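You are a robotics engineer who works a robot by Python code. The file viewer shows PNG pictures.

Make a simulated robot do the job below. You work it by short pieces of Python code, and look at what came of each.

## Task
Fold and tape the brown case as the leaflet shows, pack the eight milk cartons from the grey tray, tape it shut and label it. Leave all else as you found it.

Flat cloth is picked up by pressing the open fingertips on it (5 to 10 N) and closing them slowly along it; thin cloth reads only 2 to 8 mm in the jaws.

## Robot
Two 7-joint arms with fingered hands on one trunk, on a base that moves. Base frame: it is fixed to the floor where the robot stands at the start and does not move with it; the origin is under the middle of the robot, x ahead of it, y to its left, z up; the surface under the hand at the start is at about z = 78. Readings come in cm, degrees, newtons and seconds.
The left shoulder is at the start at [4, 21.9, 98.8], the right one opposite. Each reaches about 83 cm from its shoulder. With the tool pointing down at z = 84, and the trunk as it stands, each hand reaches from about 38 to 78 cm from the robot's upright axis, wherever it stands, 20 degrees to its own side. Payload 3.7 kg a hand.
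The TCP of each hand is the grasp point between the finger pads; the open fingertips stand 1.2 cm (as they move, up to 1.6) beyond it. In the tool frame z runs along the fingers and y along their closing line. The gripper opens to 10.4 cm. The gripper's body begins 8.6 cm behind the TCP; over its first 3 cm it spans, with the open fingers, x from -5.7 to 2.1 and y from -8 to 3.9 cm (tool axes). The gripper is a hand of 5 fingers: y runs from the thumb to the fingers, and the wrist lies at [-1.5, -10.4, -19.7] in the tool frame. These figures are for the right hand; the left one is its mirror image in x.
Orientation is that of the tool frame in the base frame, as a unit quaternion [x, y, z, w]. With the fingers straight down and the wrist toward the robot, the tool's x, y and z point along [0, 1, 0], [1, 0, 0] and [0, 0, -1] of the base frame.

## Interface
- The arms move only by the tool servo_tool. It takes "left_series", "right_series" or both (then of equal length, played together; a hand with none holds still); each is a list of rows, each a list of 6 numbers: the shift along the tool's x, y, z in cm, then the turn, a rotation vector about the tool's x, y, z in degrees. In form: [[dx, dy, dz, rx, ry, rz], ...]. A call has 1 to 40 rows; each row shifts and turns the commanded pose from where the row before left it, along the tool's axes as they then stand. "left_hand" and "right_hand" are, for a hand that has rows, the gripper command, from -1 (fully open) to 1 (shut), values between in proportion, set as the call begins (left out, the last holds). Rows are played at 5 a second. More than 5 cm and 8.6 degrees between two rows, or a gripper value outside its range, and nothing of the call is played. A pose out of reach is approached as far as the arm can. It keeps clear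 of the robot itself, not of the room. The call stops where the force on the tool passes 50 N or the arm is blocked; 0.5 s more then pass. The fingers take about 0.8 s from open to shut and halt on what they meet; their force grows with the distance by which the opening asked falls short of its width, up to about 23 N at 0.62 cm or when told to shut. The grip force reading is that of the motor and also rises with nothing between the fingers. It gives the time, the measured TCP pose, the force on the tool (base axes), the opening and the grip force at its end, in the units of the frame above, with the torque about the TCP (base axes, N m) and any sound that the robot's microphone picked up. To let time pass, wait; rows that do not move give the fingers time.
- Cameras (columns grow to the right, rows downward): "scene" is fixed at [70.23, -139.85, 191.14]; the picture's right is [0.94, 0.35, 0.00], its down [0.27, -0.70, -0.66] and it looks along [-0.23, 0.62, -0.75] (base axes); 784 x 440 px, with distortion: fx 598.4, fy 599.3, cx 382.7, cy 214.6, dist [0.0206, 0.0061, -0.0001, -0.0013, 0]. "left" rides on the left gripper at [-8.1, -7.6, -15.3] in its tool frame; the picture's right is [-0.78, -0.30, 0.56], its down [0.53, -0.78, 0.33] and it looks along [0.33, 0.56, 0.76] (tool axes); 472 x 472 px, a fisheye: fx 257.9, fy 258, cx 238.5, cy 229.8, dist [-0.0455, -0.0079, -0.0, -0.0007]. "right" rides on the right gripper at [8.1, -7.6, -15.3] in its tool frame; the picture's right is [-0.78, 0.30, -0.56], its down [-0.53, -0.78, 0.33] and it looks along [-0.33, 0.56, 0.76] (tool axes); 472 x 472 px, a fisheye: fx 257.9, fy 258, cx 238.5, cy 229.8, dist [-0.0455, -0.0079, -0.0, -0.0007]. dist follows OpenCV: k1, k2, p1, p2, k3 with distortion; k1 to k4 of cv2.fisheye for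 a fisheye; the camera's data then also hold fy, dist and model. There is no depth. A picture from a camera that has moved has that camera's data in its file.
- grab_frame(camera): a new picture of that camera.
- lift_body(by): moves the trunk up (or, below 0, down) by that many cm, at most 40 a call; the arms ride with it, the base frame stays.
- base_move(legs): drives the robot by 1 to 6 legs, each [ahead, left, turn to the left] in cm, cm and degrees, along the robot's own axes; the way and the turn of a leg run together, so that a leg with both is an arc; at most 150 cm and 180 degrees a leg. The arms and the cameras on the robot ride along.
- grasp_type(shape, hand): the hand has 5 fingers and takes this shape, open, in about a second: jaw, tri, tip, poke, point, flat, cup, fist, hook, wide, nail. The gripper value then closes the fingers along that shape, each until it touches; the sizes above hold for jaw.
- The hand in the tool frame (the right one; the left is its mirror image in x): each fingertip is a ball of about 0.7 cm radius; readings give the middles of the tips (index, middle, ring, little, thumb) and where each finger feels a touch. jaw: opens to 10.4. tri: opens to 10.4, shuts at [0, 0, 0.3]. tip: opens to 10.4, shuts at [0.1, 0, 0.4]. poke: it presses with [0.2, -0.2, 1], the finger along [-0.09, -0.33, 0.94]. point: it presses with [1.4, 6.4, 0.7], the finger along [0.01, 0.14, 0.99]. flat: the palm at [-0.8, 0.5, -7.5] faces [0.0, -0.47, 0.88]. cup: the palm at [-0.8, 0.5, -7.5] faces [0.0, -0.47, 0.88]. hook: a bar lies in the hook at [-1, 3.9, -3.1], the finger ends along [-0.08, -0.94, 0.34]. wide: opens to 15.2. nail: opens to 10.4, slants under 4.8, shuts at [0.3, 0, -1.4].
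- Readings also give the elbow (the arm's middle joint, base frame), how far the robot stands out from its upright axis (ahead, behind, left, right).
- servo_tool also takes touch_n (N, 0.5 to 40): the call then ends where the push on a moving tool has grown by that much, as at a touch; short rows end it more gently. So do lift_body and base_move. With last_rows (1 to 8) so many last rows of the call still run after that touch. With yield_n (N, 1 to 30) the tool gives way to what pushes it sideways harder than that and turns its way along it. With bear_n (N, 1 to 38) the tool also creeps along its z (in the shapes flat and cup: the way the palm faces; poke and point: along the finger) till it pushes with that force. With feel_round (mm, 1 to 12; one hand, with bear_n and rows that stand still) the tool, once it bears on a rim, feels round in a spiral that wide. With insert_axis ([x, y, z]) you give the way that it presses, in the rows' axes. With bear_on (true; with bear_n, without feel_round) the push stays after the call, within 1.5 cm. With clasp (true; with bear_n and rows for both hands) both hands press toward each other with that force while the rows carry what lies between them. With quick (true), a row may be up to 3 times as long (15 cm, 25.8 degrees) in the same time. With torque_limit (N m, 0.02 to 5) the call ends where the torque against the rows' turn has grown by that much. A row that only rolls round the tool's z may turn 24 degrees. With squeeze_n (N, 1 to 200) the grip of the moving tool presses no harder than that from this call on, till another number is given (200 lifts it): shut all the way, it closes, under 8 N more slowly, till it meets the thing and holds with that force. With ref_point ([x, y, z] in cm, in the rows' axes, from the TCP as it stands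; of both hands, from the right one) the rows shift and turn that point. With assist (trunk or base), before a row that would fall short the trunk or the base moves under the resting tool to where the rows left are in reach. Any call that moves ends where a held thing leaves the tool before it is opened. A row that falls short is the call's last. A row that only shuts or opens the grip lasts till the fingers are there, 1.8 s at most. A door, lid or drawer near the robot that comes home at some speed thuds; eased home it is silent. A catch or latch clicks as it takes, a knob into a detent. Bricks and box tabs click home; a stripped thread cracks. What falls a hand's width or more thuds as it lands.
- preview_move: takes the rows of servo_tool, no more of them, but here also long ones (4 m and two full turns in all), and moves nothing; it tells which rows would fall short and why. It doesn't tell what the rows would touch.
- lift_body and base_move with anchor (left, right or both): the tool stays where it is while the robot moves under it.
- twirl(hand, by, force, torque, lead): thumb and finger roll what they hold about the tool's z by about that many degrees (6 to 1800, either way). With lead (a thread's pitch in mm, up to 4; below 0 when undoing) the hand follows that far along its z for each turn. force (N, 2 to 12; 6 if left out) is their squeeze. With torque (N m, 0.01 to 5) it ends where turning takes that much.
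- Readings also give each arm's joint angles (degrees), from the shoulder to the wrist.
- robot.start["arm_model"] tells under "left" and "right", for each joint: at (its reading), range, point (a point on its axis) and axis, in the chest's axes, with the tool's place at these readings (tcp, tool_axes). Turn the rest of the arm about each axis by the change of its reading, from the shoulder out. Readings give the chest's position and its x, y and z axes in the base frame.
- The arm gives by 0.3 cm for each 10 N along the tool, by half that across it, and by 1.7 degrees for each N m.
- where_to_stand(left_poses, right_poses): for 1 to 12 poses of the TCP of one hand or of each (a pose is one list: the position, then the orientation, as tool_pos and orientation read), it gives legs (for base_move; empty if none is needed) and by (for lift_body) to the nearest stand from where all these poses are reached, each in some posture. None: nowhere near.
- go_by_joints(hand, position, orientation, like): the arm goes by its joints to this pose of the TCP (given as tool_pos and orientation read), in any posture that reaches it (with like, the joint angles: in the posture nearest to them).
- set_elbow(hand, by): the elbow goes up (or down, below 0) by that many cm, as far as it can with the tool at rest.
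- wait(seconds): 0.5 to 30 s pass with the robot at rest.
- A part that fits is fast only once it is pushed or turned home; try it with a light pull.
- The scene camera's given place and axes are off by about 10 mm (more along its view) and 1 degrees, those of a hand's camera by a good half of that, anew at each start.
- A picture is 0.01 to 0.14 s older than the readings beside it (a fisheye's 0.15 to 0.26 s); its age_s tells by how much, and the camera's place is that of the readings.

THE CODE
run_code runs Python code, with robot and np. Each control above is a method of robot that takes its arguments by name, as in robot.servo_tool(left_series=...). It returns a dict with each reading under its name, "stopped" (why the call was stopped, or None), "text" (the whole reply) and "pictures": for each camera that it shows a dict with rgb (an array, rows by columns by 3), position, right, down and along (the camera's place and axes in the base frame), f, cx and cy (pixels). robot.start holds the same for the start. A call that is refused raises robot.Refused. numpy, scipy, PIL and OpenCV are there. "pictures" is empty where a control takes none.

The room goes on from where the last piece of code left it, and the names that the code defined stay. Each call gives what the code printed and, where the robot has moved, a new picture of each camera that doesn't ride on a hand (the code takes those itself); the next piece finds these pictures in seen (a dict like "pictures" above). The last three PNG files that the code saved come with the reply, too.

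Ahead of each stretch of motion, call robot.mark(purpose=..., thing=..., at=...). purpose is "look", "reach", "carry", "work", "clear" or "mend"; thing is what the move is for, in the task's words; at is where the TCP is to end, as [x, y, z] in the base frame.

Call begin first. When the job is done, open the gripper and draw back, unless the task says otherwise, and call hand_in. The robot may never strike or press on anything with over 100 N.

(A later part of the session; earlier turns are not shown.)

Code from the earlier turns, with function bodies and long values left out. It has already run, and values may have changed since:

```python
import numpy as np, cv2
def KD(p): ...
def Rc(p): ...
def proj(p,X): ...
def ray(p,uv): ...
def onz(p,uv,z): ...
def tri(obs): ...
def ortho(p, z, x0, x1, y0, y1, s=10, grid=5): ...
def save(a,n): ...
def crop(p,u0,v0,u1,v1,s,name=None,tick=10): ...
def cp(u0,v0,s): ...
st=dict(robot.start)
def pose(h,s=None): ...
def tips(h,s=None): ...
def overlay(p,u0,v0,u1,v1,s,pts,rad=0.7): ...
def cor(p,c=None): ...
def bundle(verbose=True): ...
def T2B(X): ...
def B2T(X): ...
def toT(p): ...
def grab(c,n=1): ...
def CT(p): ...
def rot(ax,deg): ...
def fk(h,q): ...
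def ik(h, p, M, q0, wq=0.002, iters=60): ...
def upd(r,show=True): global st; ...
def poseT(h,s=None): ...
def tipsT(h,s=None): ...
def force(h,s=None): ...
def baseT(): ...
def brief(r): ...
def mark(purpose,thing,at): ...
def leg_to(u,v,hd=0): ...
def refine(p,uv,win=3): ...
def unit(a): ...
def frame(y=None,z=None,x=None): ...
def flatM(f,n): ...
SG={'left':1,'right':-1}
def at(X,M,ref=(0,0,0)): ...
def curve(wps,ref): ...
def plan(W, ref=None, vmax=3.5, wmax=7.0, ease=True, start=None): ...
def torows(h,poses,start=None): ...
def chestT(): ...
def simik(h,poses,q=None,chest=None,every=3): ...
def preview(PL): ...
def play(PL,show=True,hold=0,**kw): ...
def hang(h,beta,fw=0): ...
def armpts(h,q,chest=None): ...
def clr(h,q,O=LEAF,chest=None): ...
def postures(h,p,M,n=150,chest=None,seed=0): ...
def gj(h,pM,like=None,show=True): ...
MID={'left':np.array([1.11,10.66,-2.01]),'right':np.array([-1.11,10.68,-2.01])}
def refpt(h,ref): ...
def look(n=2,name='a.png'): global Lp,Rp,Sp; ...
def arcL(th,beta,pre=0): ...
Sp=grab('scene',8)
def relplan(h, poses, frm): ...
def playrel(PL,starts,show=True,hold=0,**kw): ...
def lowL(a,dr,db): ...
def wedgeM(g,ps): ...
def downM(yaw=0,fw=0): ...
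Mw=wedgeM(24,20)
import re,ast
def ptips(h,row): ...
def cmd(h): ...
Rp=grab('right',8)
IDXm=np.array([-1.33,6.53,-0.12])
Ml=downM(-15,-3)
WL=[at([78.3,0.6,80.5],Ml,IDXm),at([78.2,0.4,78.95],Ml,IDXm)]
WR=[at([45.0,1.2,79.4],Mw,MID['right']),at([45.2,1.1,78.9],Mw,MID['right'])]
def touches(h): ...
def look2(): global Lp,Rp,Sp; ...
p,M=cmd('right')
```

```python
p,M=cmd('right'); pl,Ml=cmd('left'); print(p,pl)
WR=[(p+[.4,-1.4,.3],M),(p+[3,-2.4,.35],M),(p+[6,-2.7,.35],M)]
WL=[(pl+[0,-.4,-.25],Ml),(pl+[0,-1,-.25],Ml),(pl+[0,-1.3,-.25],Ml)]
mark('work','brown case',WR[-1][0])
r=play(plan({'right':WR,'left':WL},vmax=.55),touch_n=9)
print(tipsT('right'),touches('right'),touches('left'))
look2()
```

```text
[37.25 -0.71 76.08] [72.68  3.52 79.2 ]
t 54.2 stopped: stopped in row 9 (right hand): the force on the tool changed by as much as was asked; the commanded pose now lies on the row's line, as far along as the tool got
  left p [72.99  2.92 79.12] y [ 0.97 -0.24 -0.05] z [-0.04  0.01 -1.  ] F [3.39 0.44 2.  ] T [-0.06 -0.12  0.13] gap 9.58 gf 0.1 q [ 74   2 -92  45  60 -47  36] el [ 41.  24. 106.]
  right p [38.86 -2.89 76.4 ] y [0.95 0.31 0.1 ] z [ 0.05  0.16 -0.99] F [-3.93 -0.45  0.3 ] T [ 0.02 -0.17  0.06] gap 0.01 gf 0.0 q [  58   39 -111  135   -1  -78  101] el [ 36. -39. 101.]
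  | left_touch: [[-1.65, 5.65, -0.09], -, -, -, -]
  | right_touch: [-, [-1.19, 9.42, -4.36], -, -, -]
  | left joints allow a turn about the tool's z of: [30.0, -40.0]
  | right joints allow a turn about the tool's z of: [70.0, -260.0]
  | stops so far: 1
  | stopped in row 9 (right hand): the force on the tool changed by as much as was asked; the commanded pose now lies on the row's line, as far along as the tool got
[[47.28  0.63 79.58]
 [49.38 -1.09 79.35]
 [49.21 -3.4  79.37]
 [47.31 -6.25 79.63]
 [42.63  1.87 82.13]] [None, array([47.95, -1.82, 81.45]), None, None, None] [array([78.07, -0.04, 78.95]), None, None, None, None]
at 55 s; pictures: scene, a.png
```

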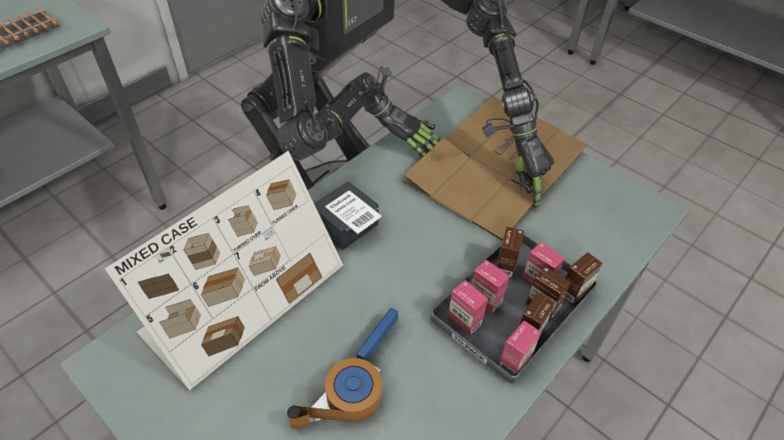

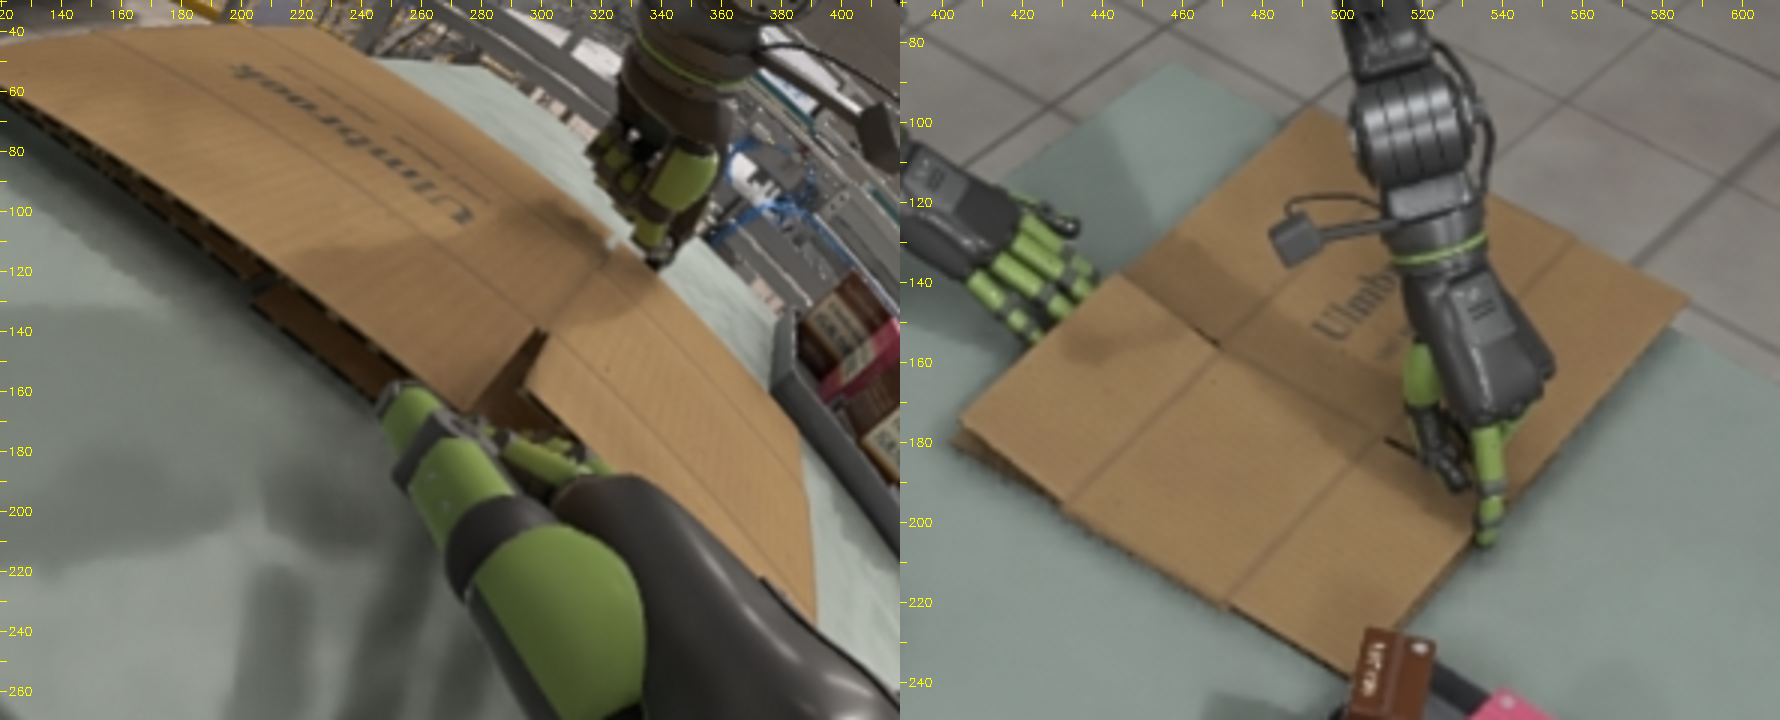

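```python
p,M=cmd('right')
def fl(ph): return np.array([56.5-8.9*np.cos(np.radians(ph)),0,79+8.9*np.sin(np.radians(ph))])
WR=[(p+fl(ph)-fl(16),M) for ph in (26,36,46)]
mark('work','brown case',WR[-1][0])
r=play(plan({'right':WR},vmax=.9),hold=1)
print(tipsT('right'),touches('right'),touches('left'))
look2()
```

```text
t 56.6 stopped: None
  left p [72.84  2.97 79.04] y [ 0.97 -0.24 -0.05] z [-0.04  0.01 -1.  ] F [ 3.81 -0.03  2.  ] T [-0.03 -0.06  0.12] gap 0.0 gf 0.0 q [ 74   2 -92  46  60 -47  36] el [ 41.  24. 106.]
  right p [41.27 -2.95 80.48] y [0.95 0.31 0.1 ] z [ 0.05  0.16 -0.99] F [-2.9 -1.1  0.5] T [ 0.01 -0.29  0.06] gap 0.01 gf 0.0 q [  64   40 -107  138    8  -78   98] el [ 38. -39. 104.]
  | left_touch: [[-1.49, 5.88, -0.31], -, -, -, -]
  | right_touch: [-, [-1.26, 8.11, -5.68], -, [-5.51, 7.13, -2.61], -]
  | right joints allow a turn about the tool's z of: [70.0, -80.0]
  | stops so far: 1
[[49.86  0.74 84.05]
 [51.45 -0.97 83.37]
 [51.45 -3.39 83.29]
 [49.64 -6.34 83.71]
 [45.02  1.8  86.22]] [None, array([49.05, -2.58, 86.72]), None, array([49.63, -6.37, 83.01]), None] [array([78.2 ,  0.12, 79.07]), None, None, None, None]
at 57 s; pictures: scene, a.png
```

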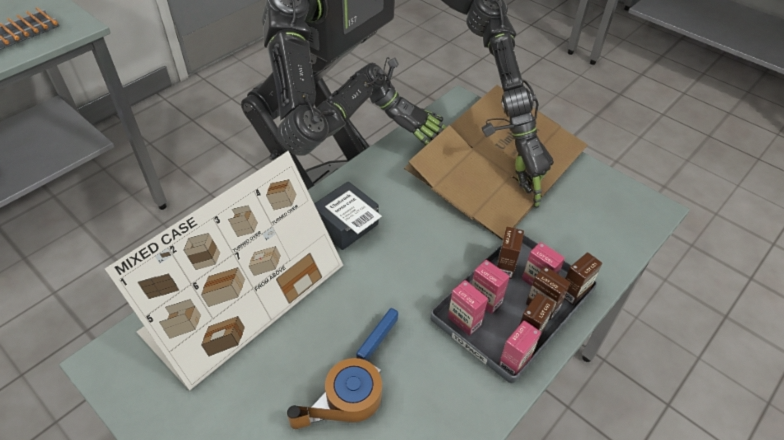

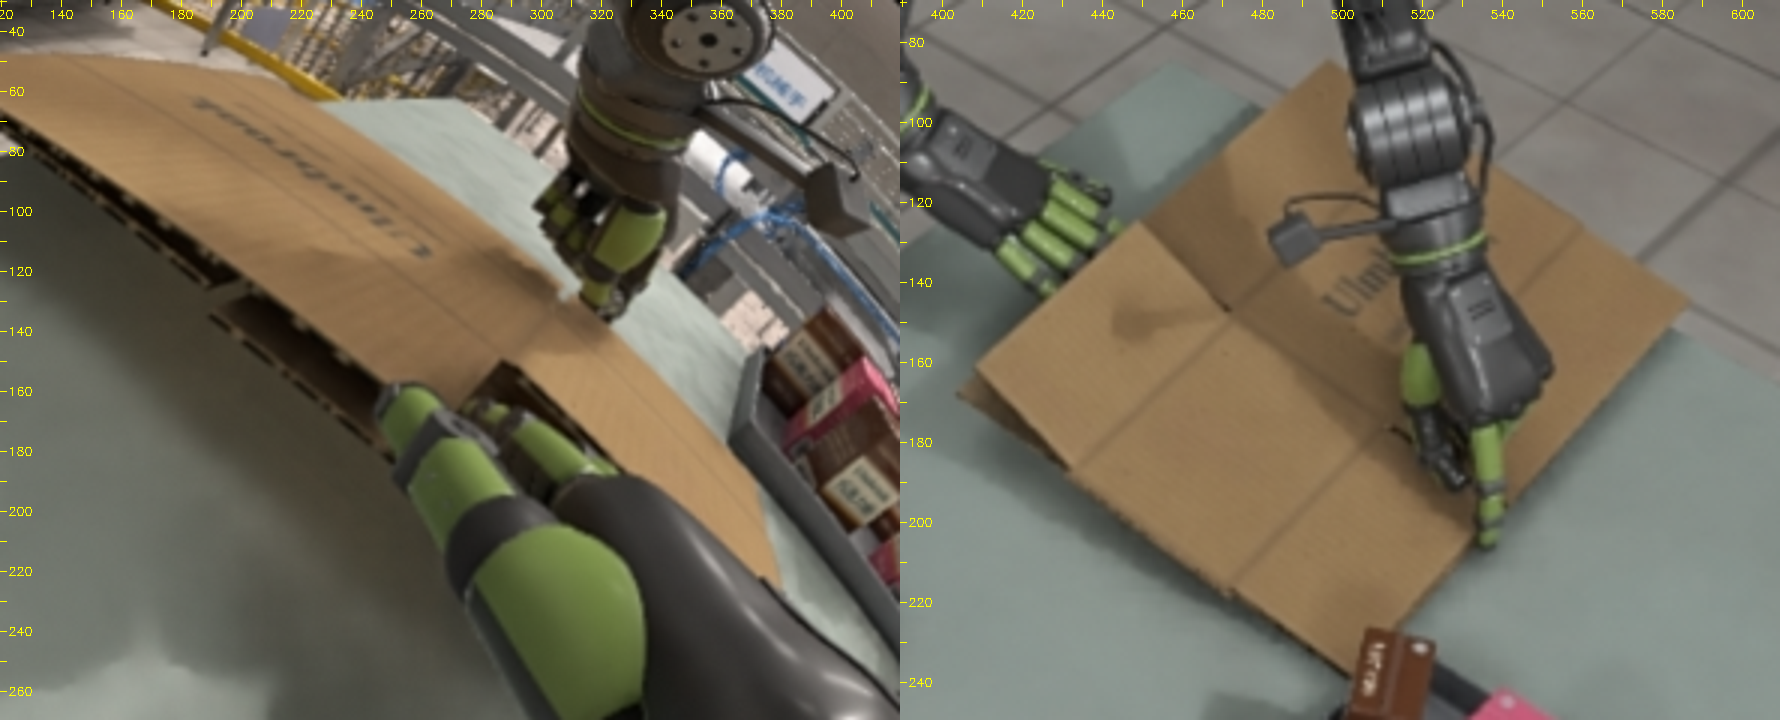

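```python
WR=[at([53.6,-1.8,81.6],wedgeM(19,24),MID['right']),at([56,-2.6,79.5],wedgeM(16,29),MID['right'])]
PL=plan({'right':WR},MID,vmax=.6); q=simik('right',PL['right'],every=6); print(clr('right',q)); preview(PL)
mark('work','brown case',WR[-1][0])
r=play(PL,touch_n=12)
print(tipsT('right'),touches('right'),touches('left'))
look2()
```

```text
right 0 [  64   41 -107  137    8  -77   98] err 0.0 el [ 38. -39. 103.] wr [ 31. -11.  98.]
right 6 [  62   45 -110  132   -2  -66   98] err 0.0 el [ 36. -41. 103.] wr [ 32. -13.  95.]
right 12 [  61   48 -111  125   -9  -54   98] err 0.0 el [ 35. -43. 103.] wr [ 35. -16.  92.]
right 14 [  61   49 -111  124  -10  -52   98] err 0.0 el [ 34. -43. 103.] wr [ 35. -16.  91.]
0.957677817251434
every row is in reach
right fingertips at the last pose, as now bent (base frame): [[49.4, -21.9, 80.0], [50.6, -23.9, 79.5], [50.0, -26.3, 79.5], [47.5, -28.6, 79.5], [44.6, -19.7, 81.5]]
t 60.6 stopped: None
  left p [72.8   3.03 79.17] y [ 0.97 -0.24 -0.04] z [-0.04  0.01 -1.  ] F [6.2  0.21 2.1 ] T [-0.07 -0.11  0.19] gap 9.61 gf 0.1 q [ 74   2 -92  46  60 -47  36] el [ 41.  24. 106.]
  right p [46.38 -5.83 75.14] y [0.87 0.43 0.25] z [ 0.17  0.23 -0.96] F [-6.15 -0.08  0.7 ] T [ 0.08 -0.44 -0.09] gap 0.01 gf 0.1 q [  60   49 -111  125  -12  -52   98] el [ 34. -43. 103.]
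  | left_touch: [[-1.48, 5.82, -0.37], -, -, -, -]
  | right_touch: [-, [-1.29, 10.57, -1.4], [-3.24, 7.14, -6.15], -, -]
  | right joints allow a turn about the tool's z of: [110.0, -320.0]
  | stops so far: 1
[[53.75 -1.21 80.11]
 [55.89 -2.81 79.56]
 [55.83 -4.94 79.46]
 [54.76 -8.12 79.55]
 [48.54 -0.97 81.57]] [None, array([55.92, -2.76, 79.01]), array([53.06, -7.02, 82.44]), None, None] [array([78.12,  0.21, 79.29]), None, None, None, None]
at 61 s; pictures: scene, a.png
```

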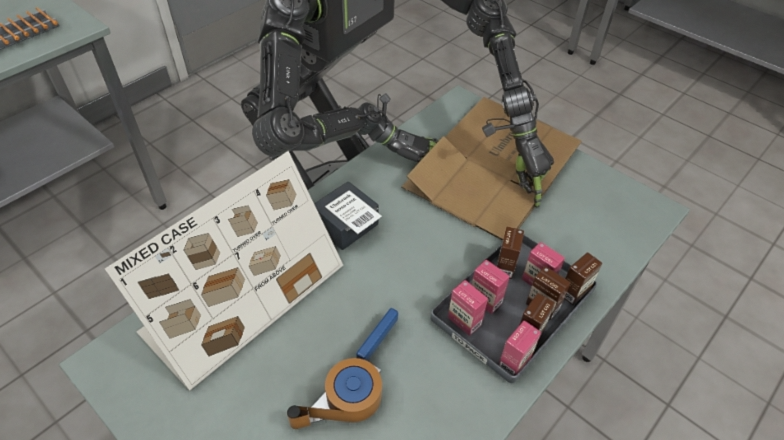

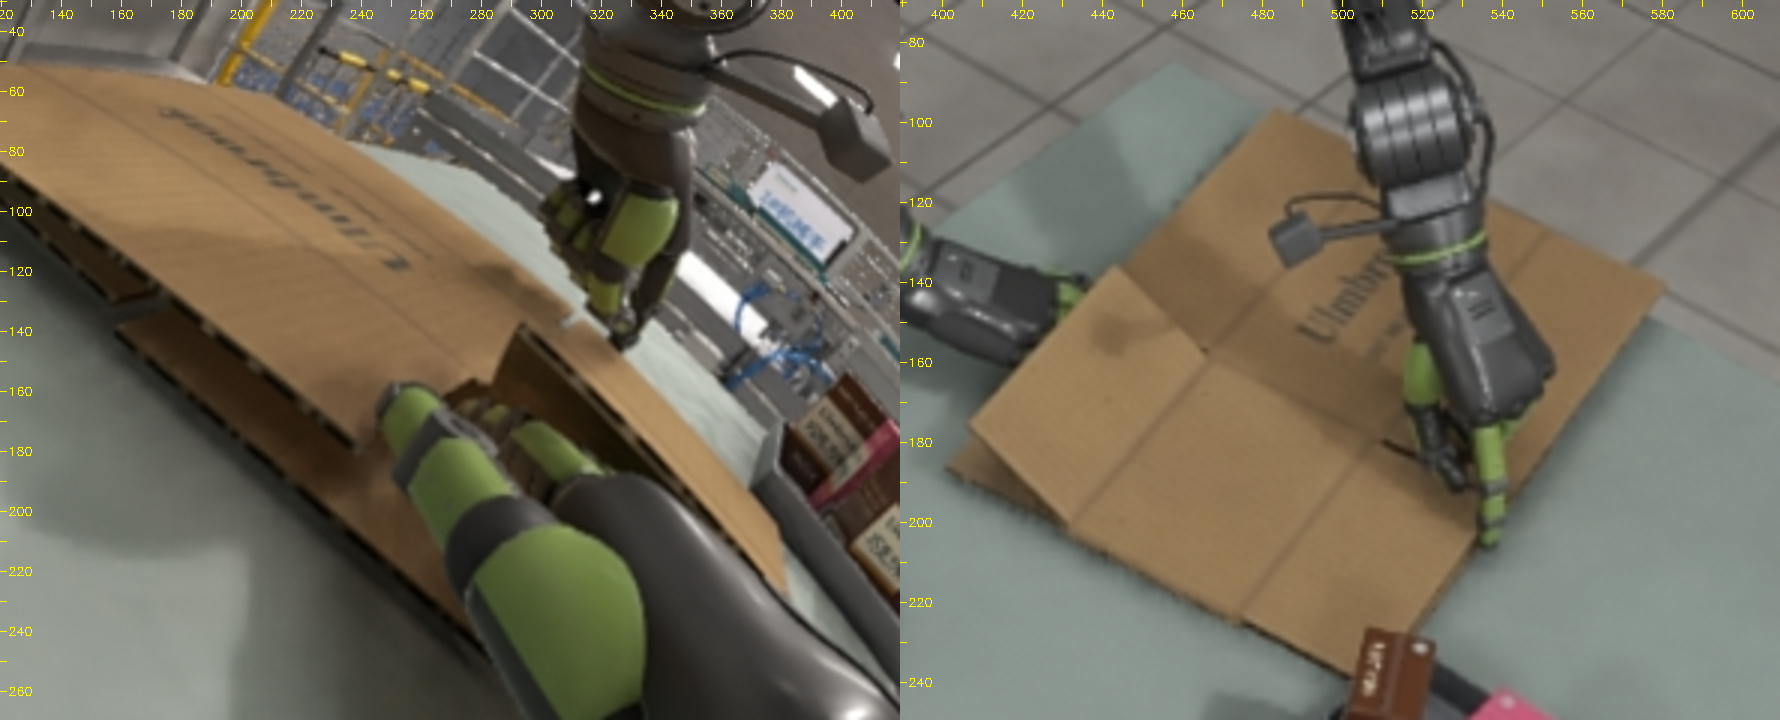

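```python
Sp=grab('scene',6); Lp=grab('left',3)
save(np.hstack([ortho(CT(Sp),79.0,42,84,-26,32,18,2)]),'a.png')
save(ortho(CT(Lp),79.5,50,84,-24,30,18,2),'b.png')
print(tri([(CT(Sp),(390+(1276-900)/4-.5,70+109/4-.5)),(CT(Rp),(90,40))]) if 0 else '')
save(crop(Rp,0,0,472,472,2,tick=20),'c.png')
```

```text
at 61 s; pictures: a.png, b.png, c.png
```

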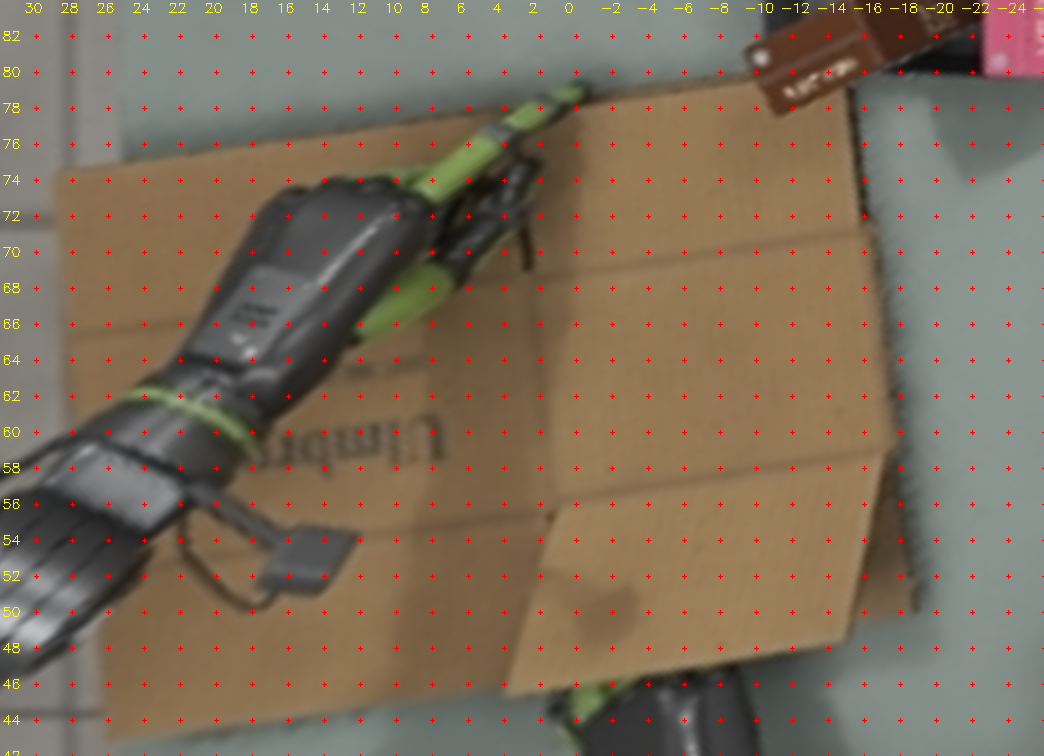

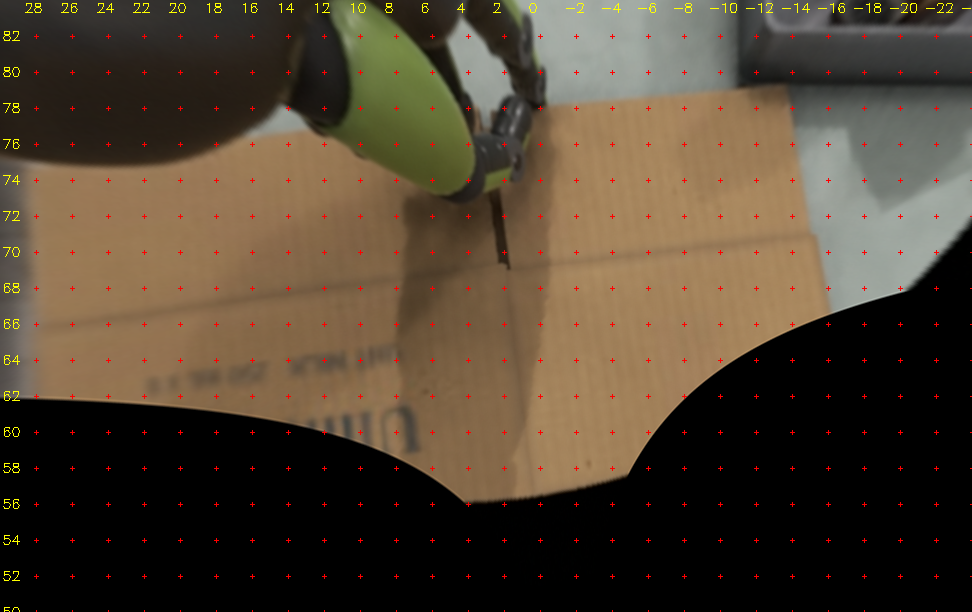

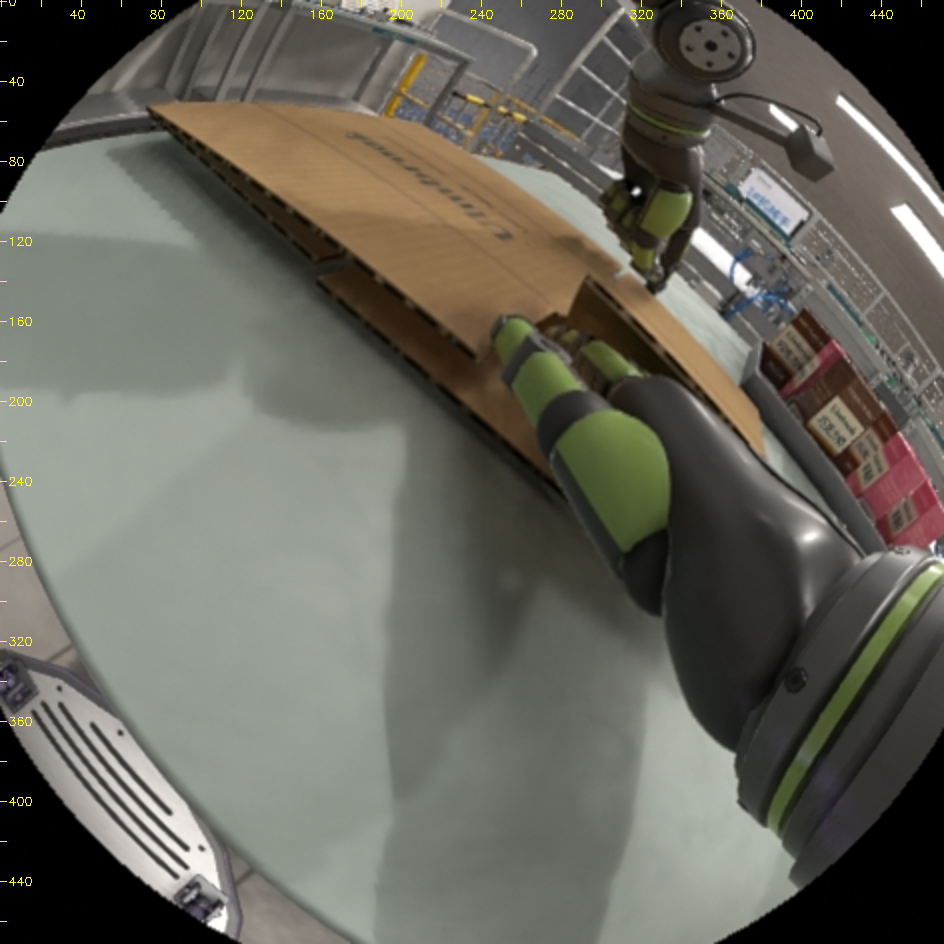

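```python
p,M=cmd('right'); pl,Ml=cmd('left')
WR=[(p+[-.3,0,-.7],M),(p+[-.6,0,-1.3],M),(p+[-3,.6,-1.3],M)]
WL=[(pl+[1,0,1.5],Ml),(pl+[.8,2,6],Ml),(pl+[-5,12,9],rot([0,0,1],20)@Ml)]
mark('work','brown case',WR[-1][0])
r=play(plan({'right':WR,'left':WL},vmax=2.2))
r=upd(robot.grasp_type(shape='flat',hand='left'),False)
print(tipsT('right'),touches('right'))
look(3)
save(ortho(CT(Sp),79.5,38,84,-26,32,18,2),'b.png')
```

```text
t 63.3 stopped: None
  left p [67.69 14.88 87.85] y [ 0.99  0.1  -0.05] z [-0.05 -0.01 -1.  ] F [0.53 0.55 0.4 ] T [ 0.04 -0.02  0.01] gap 0.02 gf 0.1 q [ 83  27 -91  82  54 -67  64] el [ 38.  37. 111.]
  right p [43.94 -5.08 74.26] y [0.87 0.42 0.26] z [ 0.18  0.24 -0.96] F [1.57 0.66 6.5 ] T [ 0.17 -0.57 -0.15] gap 0.01 gf 0.0 q [  56   48 -112  126  -17  -57  100] el [ 34. -43. 102.]
  | right_touch: [-, [-1.12, 10.49, -1.52], [-3.41, 9.72, -1.96], -, [4.59, 5.95, -4.01]]
  | left joints allow a turn about the tool's z of: [90.0, -90.0]
  | right joints allow a turn about the tool's z of: [80.0, -320.0]
  | stops so far: 1
[[51.29 -0.58 79.39]
 [53.27 -2.01 78.93]
 [53.55 -4.51 78.75]
 [52.48 -7.56 79.13]
 [46.24 -0.34 80.84]] [None, array([53.27, -2.05, 78.35]), array([53.49, -4.47, 78.28]), None, array([46.07,  0.56, 80.18])]
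at 64 s; pictures: scene, a.png, b.png
```

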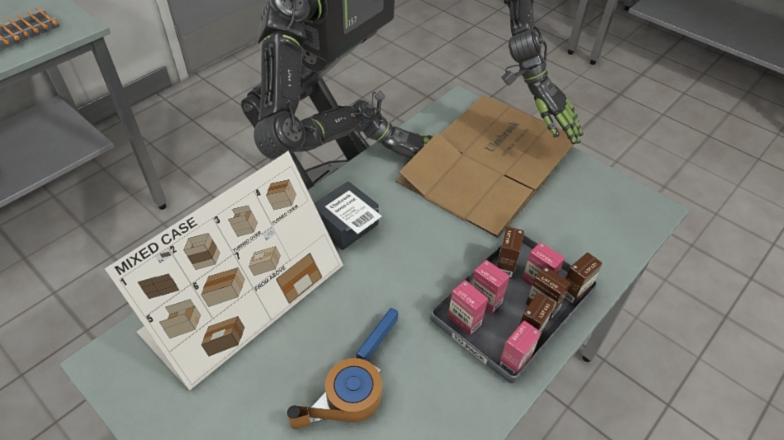

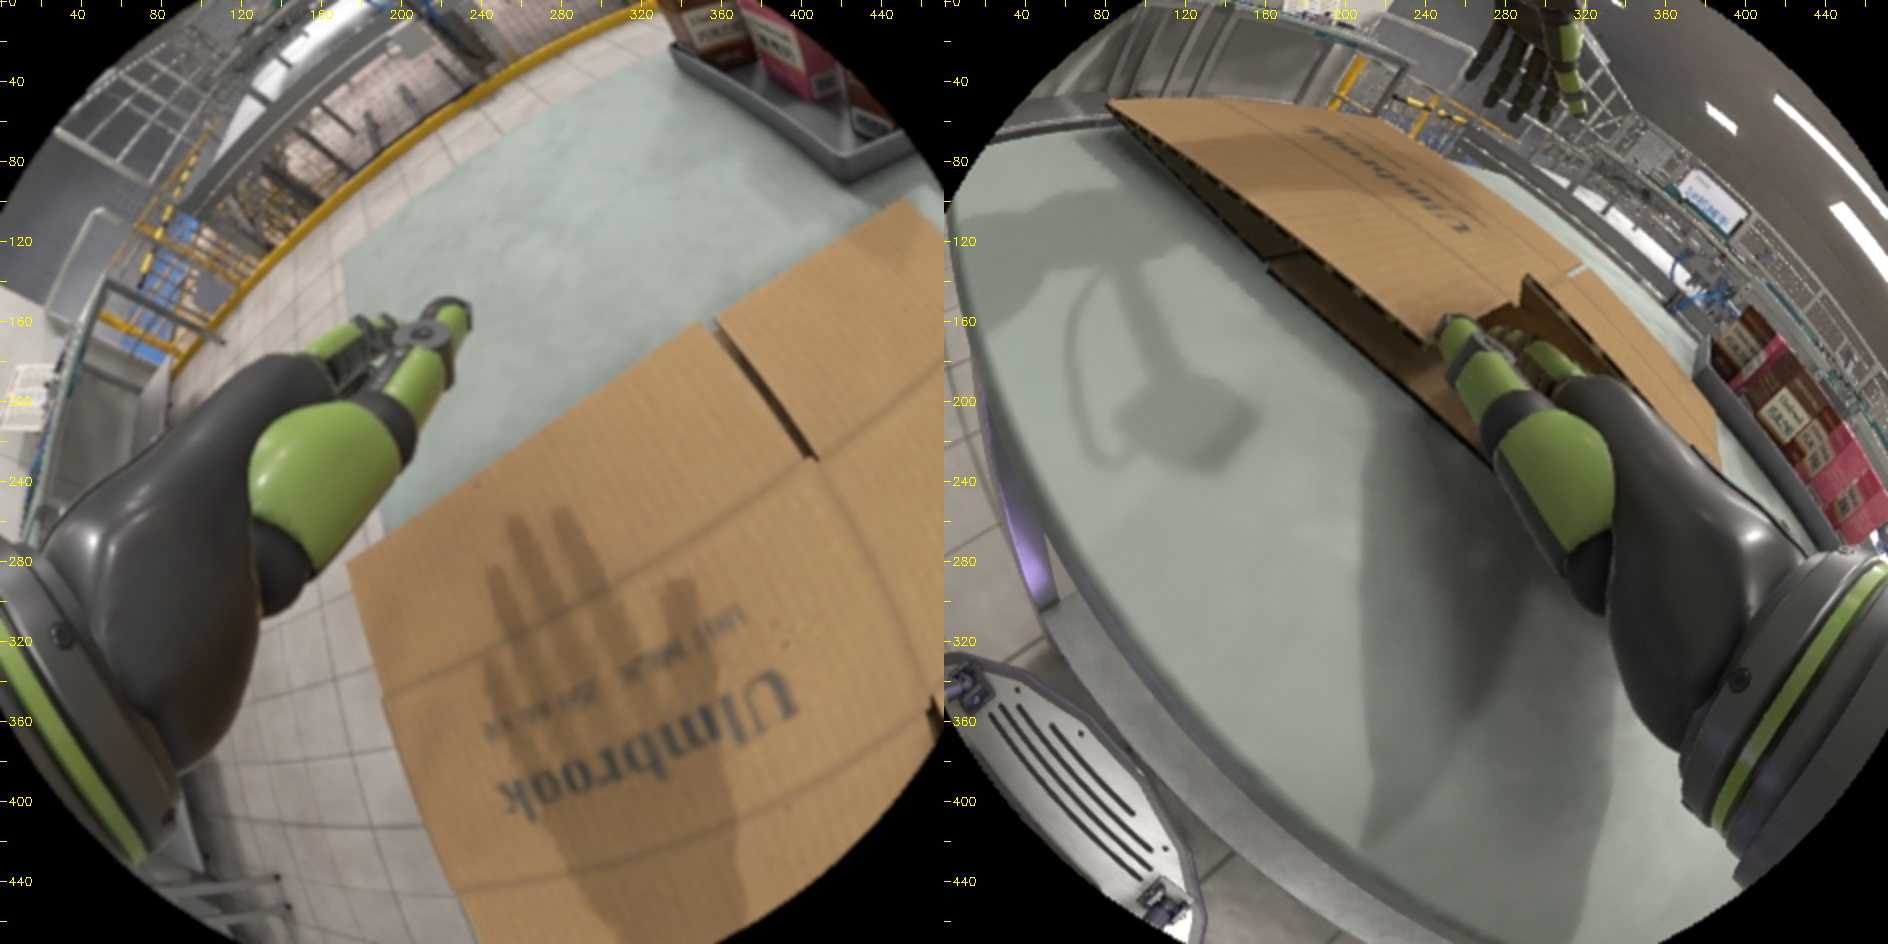

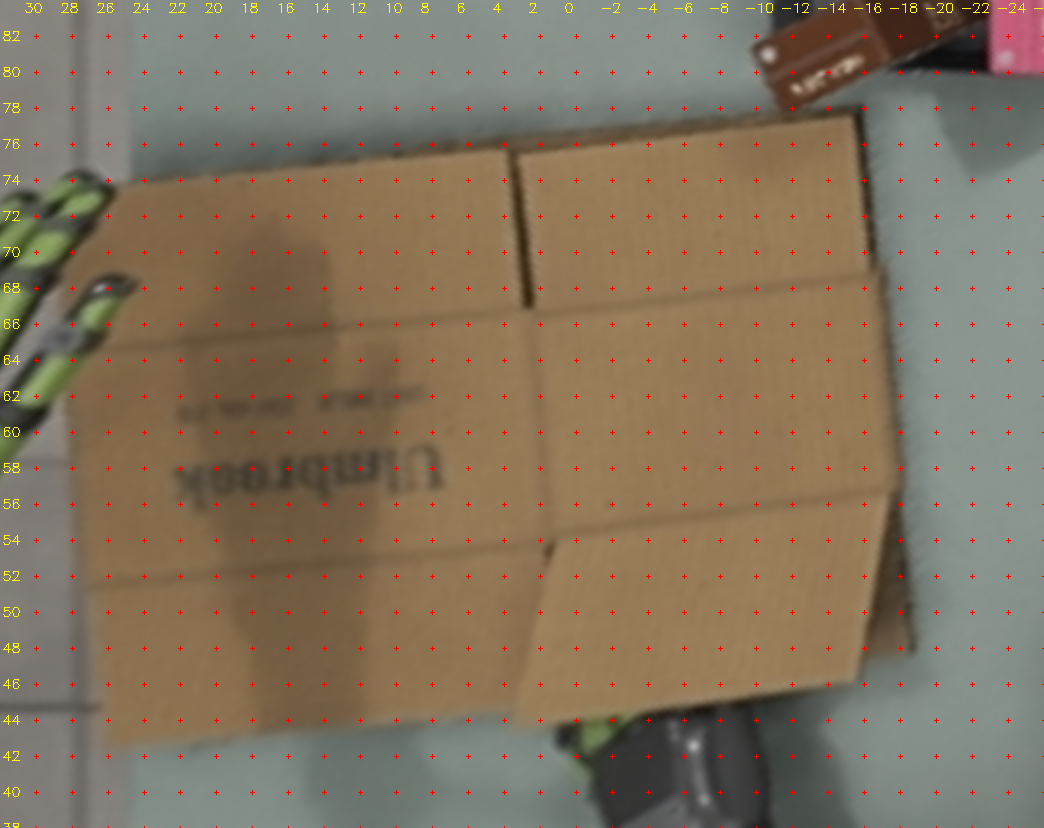

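```python
ST=CT(Sp); LT=CT(Lp); RT=CT(Rp)
def sp(X): return proj(ST,X)[0]
A=tri([(ST,sp([51.3,27.0,79.5])),(LT,(228,445))]); print(A)
print(tri([(ST,sp([42.6,25.7,79.5])),(RT,(80,50))]))
print(tri([(ST,sp([66.8,2.4,79.5])),(LT,(406,229))]))
print(onz(LT,[(191,350),(173,282)],A[0][2]))
```

```text
(array([51.81, 26.08, 80.3 ]), [0.02, 0.02])
(array([42.85, 25.19, 80.21]), [0.24, 0.24])
(array([67.16,  1.7 , 80.25]), [0.01, 0.01])
[[64.58 27.47 80.3 ]
 [73.66 28.18 80.3 ]]
at 64 s; pictures: none, as the robot has not moved
```

```python
YC=5.6; e1=rot([0,0,1],YC)@np.array([0,1.,0]); CR=np.array([53.8,26.3,78.2])-17.85*e1
def openL(th,rho,beta):
    t=np.radians(th); return at(CR+rho*(np.cos(t)*e1+np.sin(t)*np.array([0,0,1.])),rot([0,0,1],YC)@hang('left',beta),MID['left'])
Mb=rot([0,0,1],YC)@hang('left',50)
W=[at([60,31,87],rot([0,0,1],-10)@hang('left',42),MID['left']),at(CR+20.5*e1+[0,0,1.6],Mb,MID['left']),at(CR+17.85*e1+[0,0,.7],Mb,MID['left'])]
PL=plan({'left':W},MID); simik('left',PL['left'],every=8); preview(PL)
print(np.array([p+M@MID['left'] for p,M in PL['left']])[-10:])
```

```text
left 0 [ 83  27 -90  81  57 -68  63] err 0.0 el [ 38.  37. 111.] wr [ 59.  16. 109.]
left 8 [ 88  18 -75  23  99 -94  39] err 0.0 el [ 41.  32. 114.] wr [ 70.  34. 115.]
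left 16 [  81   24  -52    2  107 -115   58] err 1.9 el [ 37.  39. 109.] wr [ 64.  51. 107.]
left 22 [ 59  57 -85  61 164 -78  66] err 0.0 el [ 25.  49. 105.] wr [51. 50. 92.]
left hand would fall short: row 10, 11, 12, 13, 14, 15, 16, 17, 18, 21 (row 10: the arm is stretched; short by 0.7 cm and 3.0 degrees; another posture of the arm reaches the last pose; with assist the robot looks for a place from which the rows are in reach)
left fingertips at the last pose, as now bent (base frame): [[62.1, 3.6, 79.8], [59.7, 3.1, 79.9], [57.8, 4.6, 80.0], [56.2, 7.0, 82.0], [66.1, 6.1, 82.6]]
[[68.48 30.15 88.48]
 [66.76 30.51 88.23]
 [64.85 30.78 87.93]
 [62.72 30.94 87.55]
 [60.39 31.   87.08]
 [57.82 30.78 85.45]
 [55.6  30.28 83.1 ]
 [53.78 29.41 80.53]
 [53.62 27.44 79.16]
 [53.8  26.3  78.9 ]]
at 64 s; pictures: scene
```

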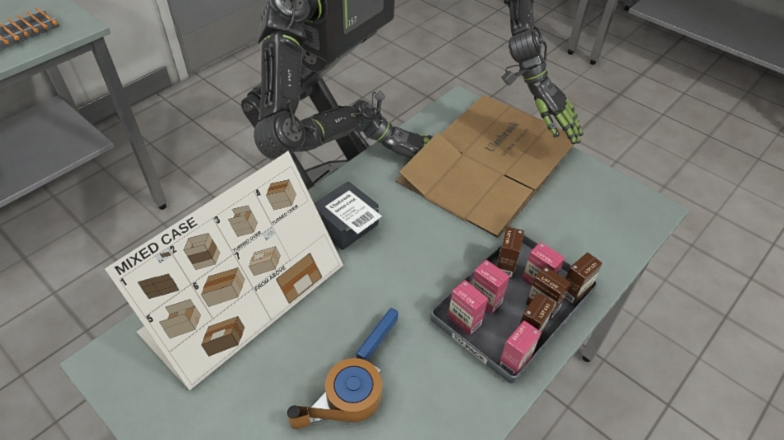

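```python
WRI={'left':np.array([1.5,-10.4,-19.7]),'right':np.array([-1.5,-10.4,-19.7])}
def hang2(h,beta,psi):
    s=SG[h]; b_=np.radians(beta); ps=np.radians(psi)
    return flatM(np.cos(ps)*np.array([0,-s*np.sin(b_),-np.cos(b_)])+np.sin(ps)*np.array([1,0,0]),[0,-s*np.cos(b_),np.sin(b_)])
def openL(th,rho,beta,psi=22):
    t=np.radians(th); return at(CR+[1.,0,0]+rho*(np.cos(t)*e1+np.sin(t)*np.array([0,0,1.])),rot([0,0,1],YC)@hang2('left',beta,psi),MID['left'])
W=[openL(22,23.5,40),openL(5,20.6,48),openL(2.2,17.95,48)]
PL=plan({'left':W},WRI); q=simik('left',PL['left'],every=8); preview(PL)
print(np.array([p+M@MID['left'] for p,M in PL['left']])[::2])
W2=[openL(10,17.9,48),openL(20,17.8,48),openL(32,17.5,48),openL(45,17,46),openL(60,16.3,38),openL(90,15,18),openL(120,15,0)]
PL2=plan({'left':W2},MID,vmax=1.2,start={'left':W[-1]}); simik('left',PL2['left'],q=q,every=8);
```

```text
left 0 [ 82  29 -91  84  55 -68  67] err 0.0 el [ 38.  38. 111.] wr [ 57.  17. 108.]
left 8 [ 70  58 -77 103  82 -59  89] err 0.0 el [ 26.  49. 109.] wr [ 50.  32. 108.]
left 16 [ 54  78 -67 101 135 -46  81] err 0.0 el [ 15.  53. 111.] wr [ 43.  46. 105.]
left 22 [ 32  68 -59  87 163 -49  55] err 0.0 el [ 16.  52. 104.] wr [42. 48. 91.]
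every row is in reach
left fingertips at the last pose, as now bent (base frame): [[62.6, 3.9, 80.3], [60.4, 2.8, 79.8], [58.3, 3.7, 79.4], [55.7, 5.5, 80.7], [64.9, 7.5, 83.8]]
[[77.28 18.04 89.02]
 [73.68 21.34 87.45]
 [70.1  23.93 86.05]
 [66.76 25.79 85.  ]
 [63.71 27.11 84.36]
 [60.99 28.09 84.18]
 [58.64 28.89 84.45]
 [56.69 29.65 85.13]
 [55.19 30.35 86.1 ]
 [54.42 30.25 86.99]
 [54.53 29.   80.81]
 [54.79 26.39 78.89]]
left 0 [ 32  69 -59  88 163 -48  56] err 0.0 el [ 16.  52. 104.] wr [42. 47. 92.]
left 8 [ 41  75 -59 102 158 -41  71] err 0.0 el [ 16.  53. 108.] wr [ 43.  44. 100.]
left 16 [ 65  70 -72 116 123 -31 112] err 0.0 el [ 20.  52. 110.] wr [ 43.  35. 109.]
left 24 [ 84  54 -84 120  84 -42 158] err 0.0 el [ 29.  48. 113.] wr [ 45.  23. 114.]
left 32 [ 84  30 -80 112  70 -65 172] err 0.0 el [ 38.  38. 112.] wr [ 46.  11. 116.]
left 36 [ 81  21 -77 107  66 -75 172] err 0.0 el [ 40.  34. 110.] wr [ 46.   6. 116.]
at 64 s; pictures: scene
```

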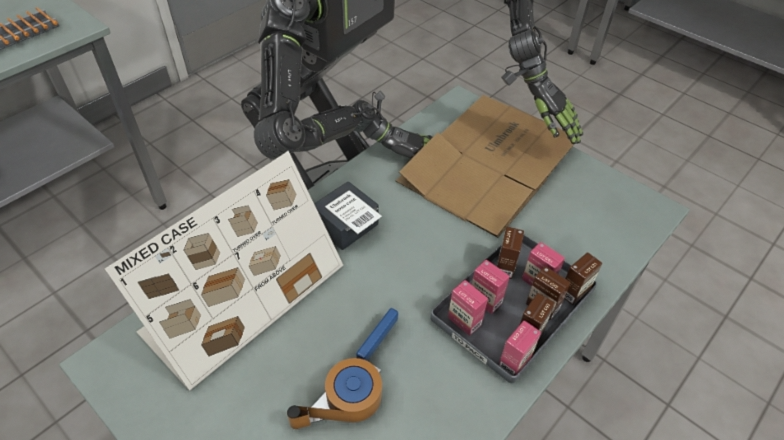

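```python
mark('reach','brown case',W[-1][0])
r=play(PL)
print(touches('left'),tipsT('left'))
W2=[openL(10,17.9,48),openL(20,17.8,48),openL(32,17.5,48),openL(43,17.1,46)]
mark('work','brown case',W2[-1][0])
r=play(plan({'left':W2},MID,vmax=1.1),hold=2)
print(touches('left'),touches('right'))
look(2)
```

```text
t 70.2 stopped: None
  left p [52.32 27.88 89.43] y [ 0.36 -0.26 -0.9 ] z [ 0.26 -0.89  0.36] F [-0.56  0.31 -0.2 ] T [ 0.    0.   -0.01] gap 9.59 gf 0.1 q [ 29  68 -54  87 160 -50  57] el [ 16.  51. 103.]
  right p [43.82 -5.16 74.32] y [0.86 0.42 0.27] z [ 0.18  0.24 -0.95] F [ 0.1 -1.8  6.5] T [ 0.37 -0.59 -0.01] gap 0.01 gf 0.1 q [  56   48 -112  126  -17  -56  100] el [ 33. -43. 102.]
  | right_touch: [-, [-1.11, 10.55, -1.43], [-3.16, 9.64, -1.93], -, [4.59, 6.05, -4.18]]
  | left joints allow a turn about the tool's z of: [150.0, -70.0]
  | stops so far: 1
[] [[56.12 28.02 80.18]
 [54.61 26.54 78.95]
 [52.26 26.27 78.95]
 [49.23 27.15 80.03]
 [56.72 32.08 83.66]]
t 73.9 stopped: None
  left p [53.34 23.81 99.79] y [ 0.37 -0.14 -0.92] z [ 0.28 -0.93  0.25] F [ 2.56 26.54 -5.9 ] T [ 2.44 -0.37  0.1 ] gap 9.59 gf 0.0 q [ 33  72 -42 106 135 -41  91] el [ 15.  52. 107.]
  right p [44.24 -5.33 75.6 ] y [0.86 0.39 0.34] z [ 0.24  0.28 -0.93] F [  2.43 -19.04  30.  ] T [ 2.24 -2.64 -0.34] gap 0.01 gf 0.0 q [  54   51 -111  127  -24  -56  104] el [ 32. -44. 102.]
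  | left_mean force: [13.43, 24.21, -4.77]
  | left_touch: [-, [1.14, 8.59, -2.18], [3.24, 8.58, -2.77], -, -]
  | right_mean force: [-5.63, -16.92, 28.08]
  | right_touch: [[1.19, 9.73, -2.28], [-1.14, 10.81, -1.87], [-3.3, 9.82, -2.13], -, [3.93, 6.43, -4.42]]
  | left joints allow a turn about the tool's z of: [240.0, -110.0]
  | stops so far: 1
[None, array([54.93, 24.26, 91.01]), array([52.91, 24.07, 90.22]), None, None] [array([51.48, -1.16, 81.22]), array([53.57, -2.67, 80.86]), array([53.64, -5.02, 80.44]), None, array([46.88, -0.65, 82.49])]
at 74 s; pictures: scene, a.png
```

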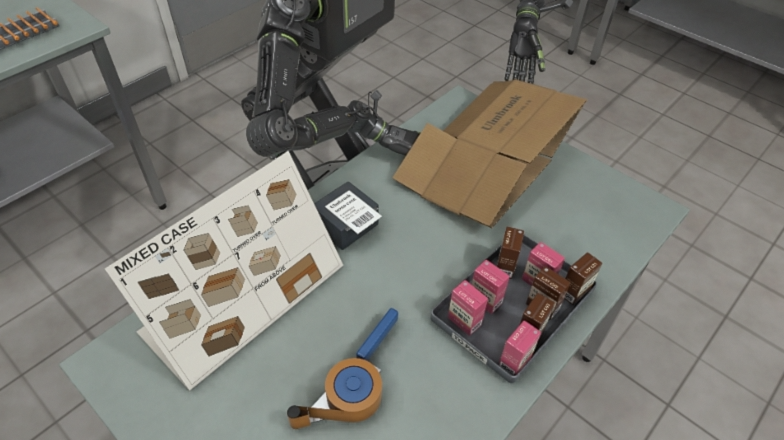

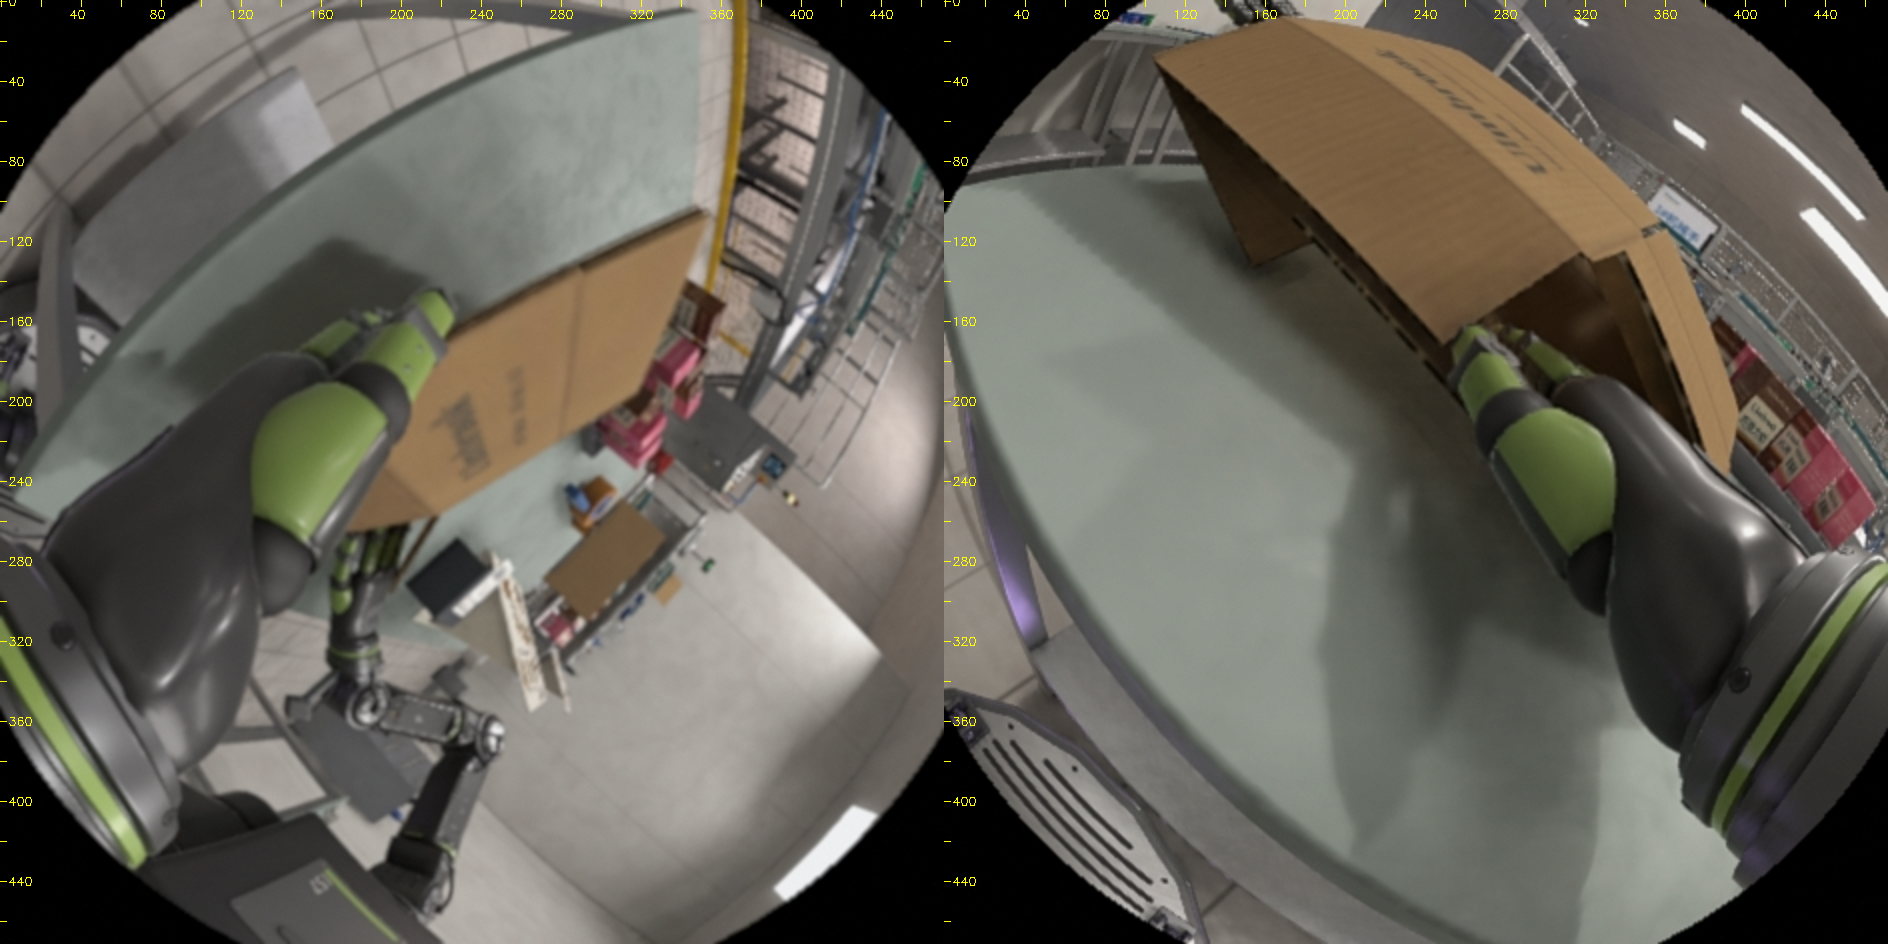

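```python
pl,Ml=cmd('left')
W=[(pl+[-.2,2.0,-1.0],Ml),(pl+[-.3,3.4,-1.9],Ml)]
mark('mend','brown case',W[-1][0])
r=play(plan({'left':W},vmax=.8),hold=2)
print(touches('left'),touches('right'),tipsT('right'))
look(2)
crop(grab('scene',4),380,60,610,250,5,'b.png');
```

```text
t 76.4 stopped: None
  left p [52.67 25.48 98.26] y [ 0.36 -0.21 -0.91] z [ 0.27 -0.91  0.32] F [ 2.46  3.2  -9.1 ] T [ 0.34 -0.28 -0.02] gap 0.0 gf 0.1 q [ 26  71 -38 101 144 -46  80] el [ 14.  52. 105.]
  right p [44.   -5.06 75.56] y [0.85 0.41 0.34] z [ 0.24  0.28 -0.93] F [-3.68 -9.34 24.9 ] T [ 1.41 -2.22 -0.17] gap 9.6 gf 0.1 q [  55   50 -111  127  -24  -56  103] el [ 33. -43. 101.]
  | left_mean force: [4.09, 2.57, -9.69]
  | left_touch: [-, -, [3.66, 8.59, -2.84], -, -]
  | right_mean force: [-6.79, -8.66, 25.37]
  | right_touch: [[1.01, 9.21, -1.72], [-1.05, 10.48, -1.34], [-3.25, 9.38, -1.74], -, [3.67, 6.67, -4.78]]
  | left joints allow a turn about the tool's z of: [190.0, -100.0]
  | stops so far: 1
[None, None, array([51.77, 24.94, 88.56]), None, None] [array([50.91, -0.9 , 80.44]), array([53.05, -2.06, 80.23]), array([53.07, -4.53, 79.92]), None, array([46.76, -0.49, 82.79])] [[50.99 -0.98 81.01]
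 [52.89 -2.22 80.67]
 [53.06 -4.73 80.42]
 [52.23 -7.78 80.74]
 [46.52 -1.32 82.54]]
at 76 s; pictures: scene, a.png, b.png
```

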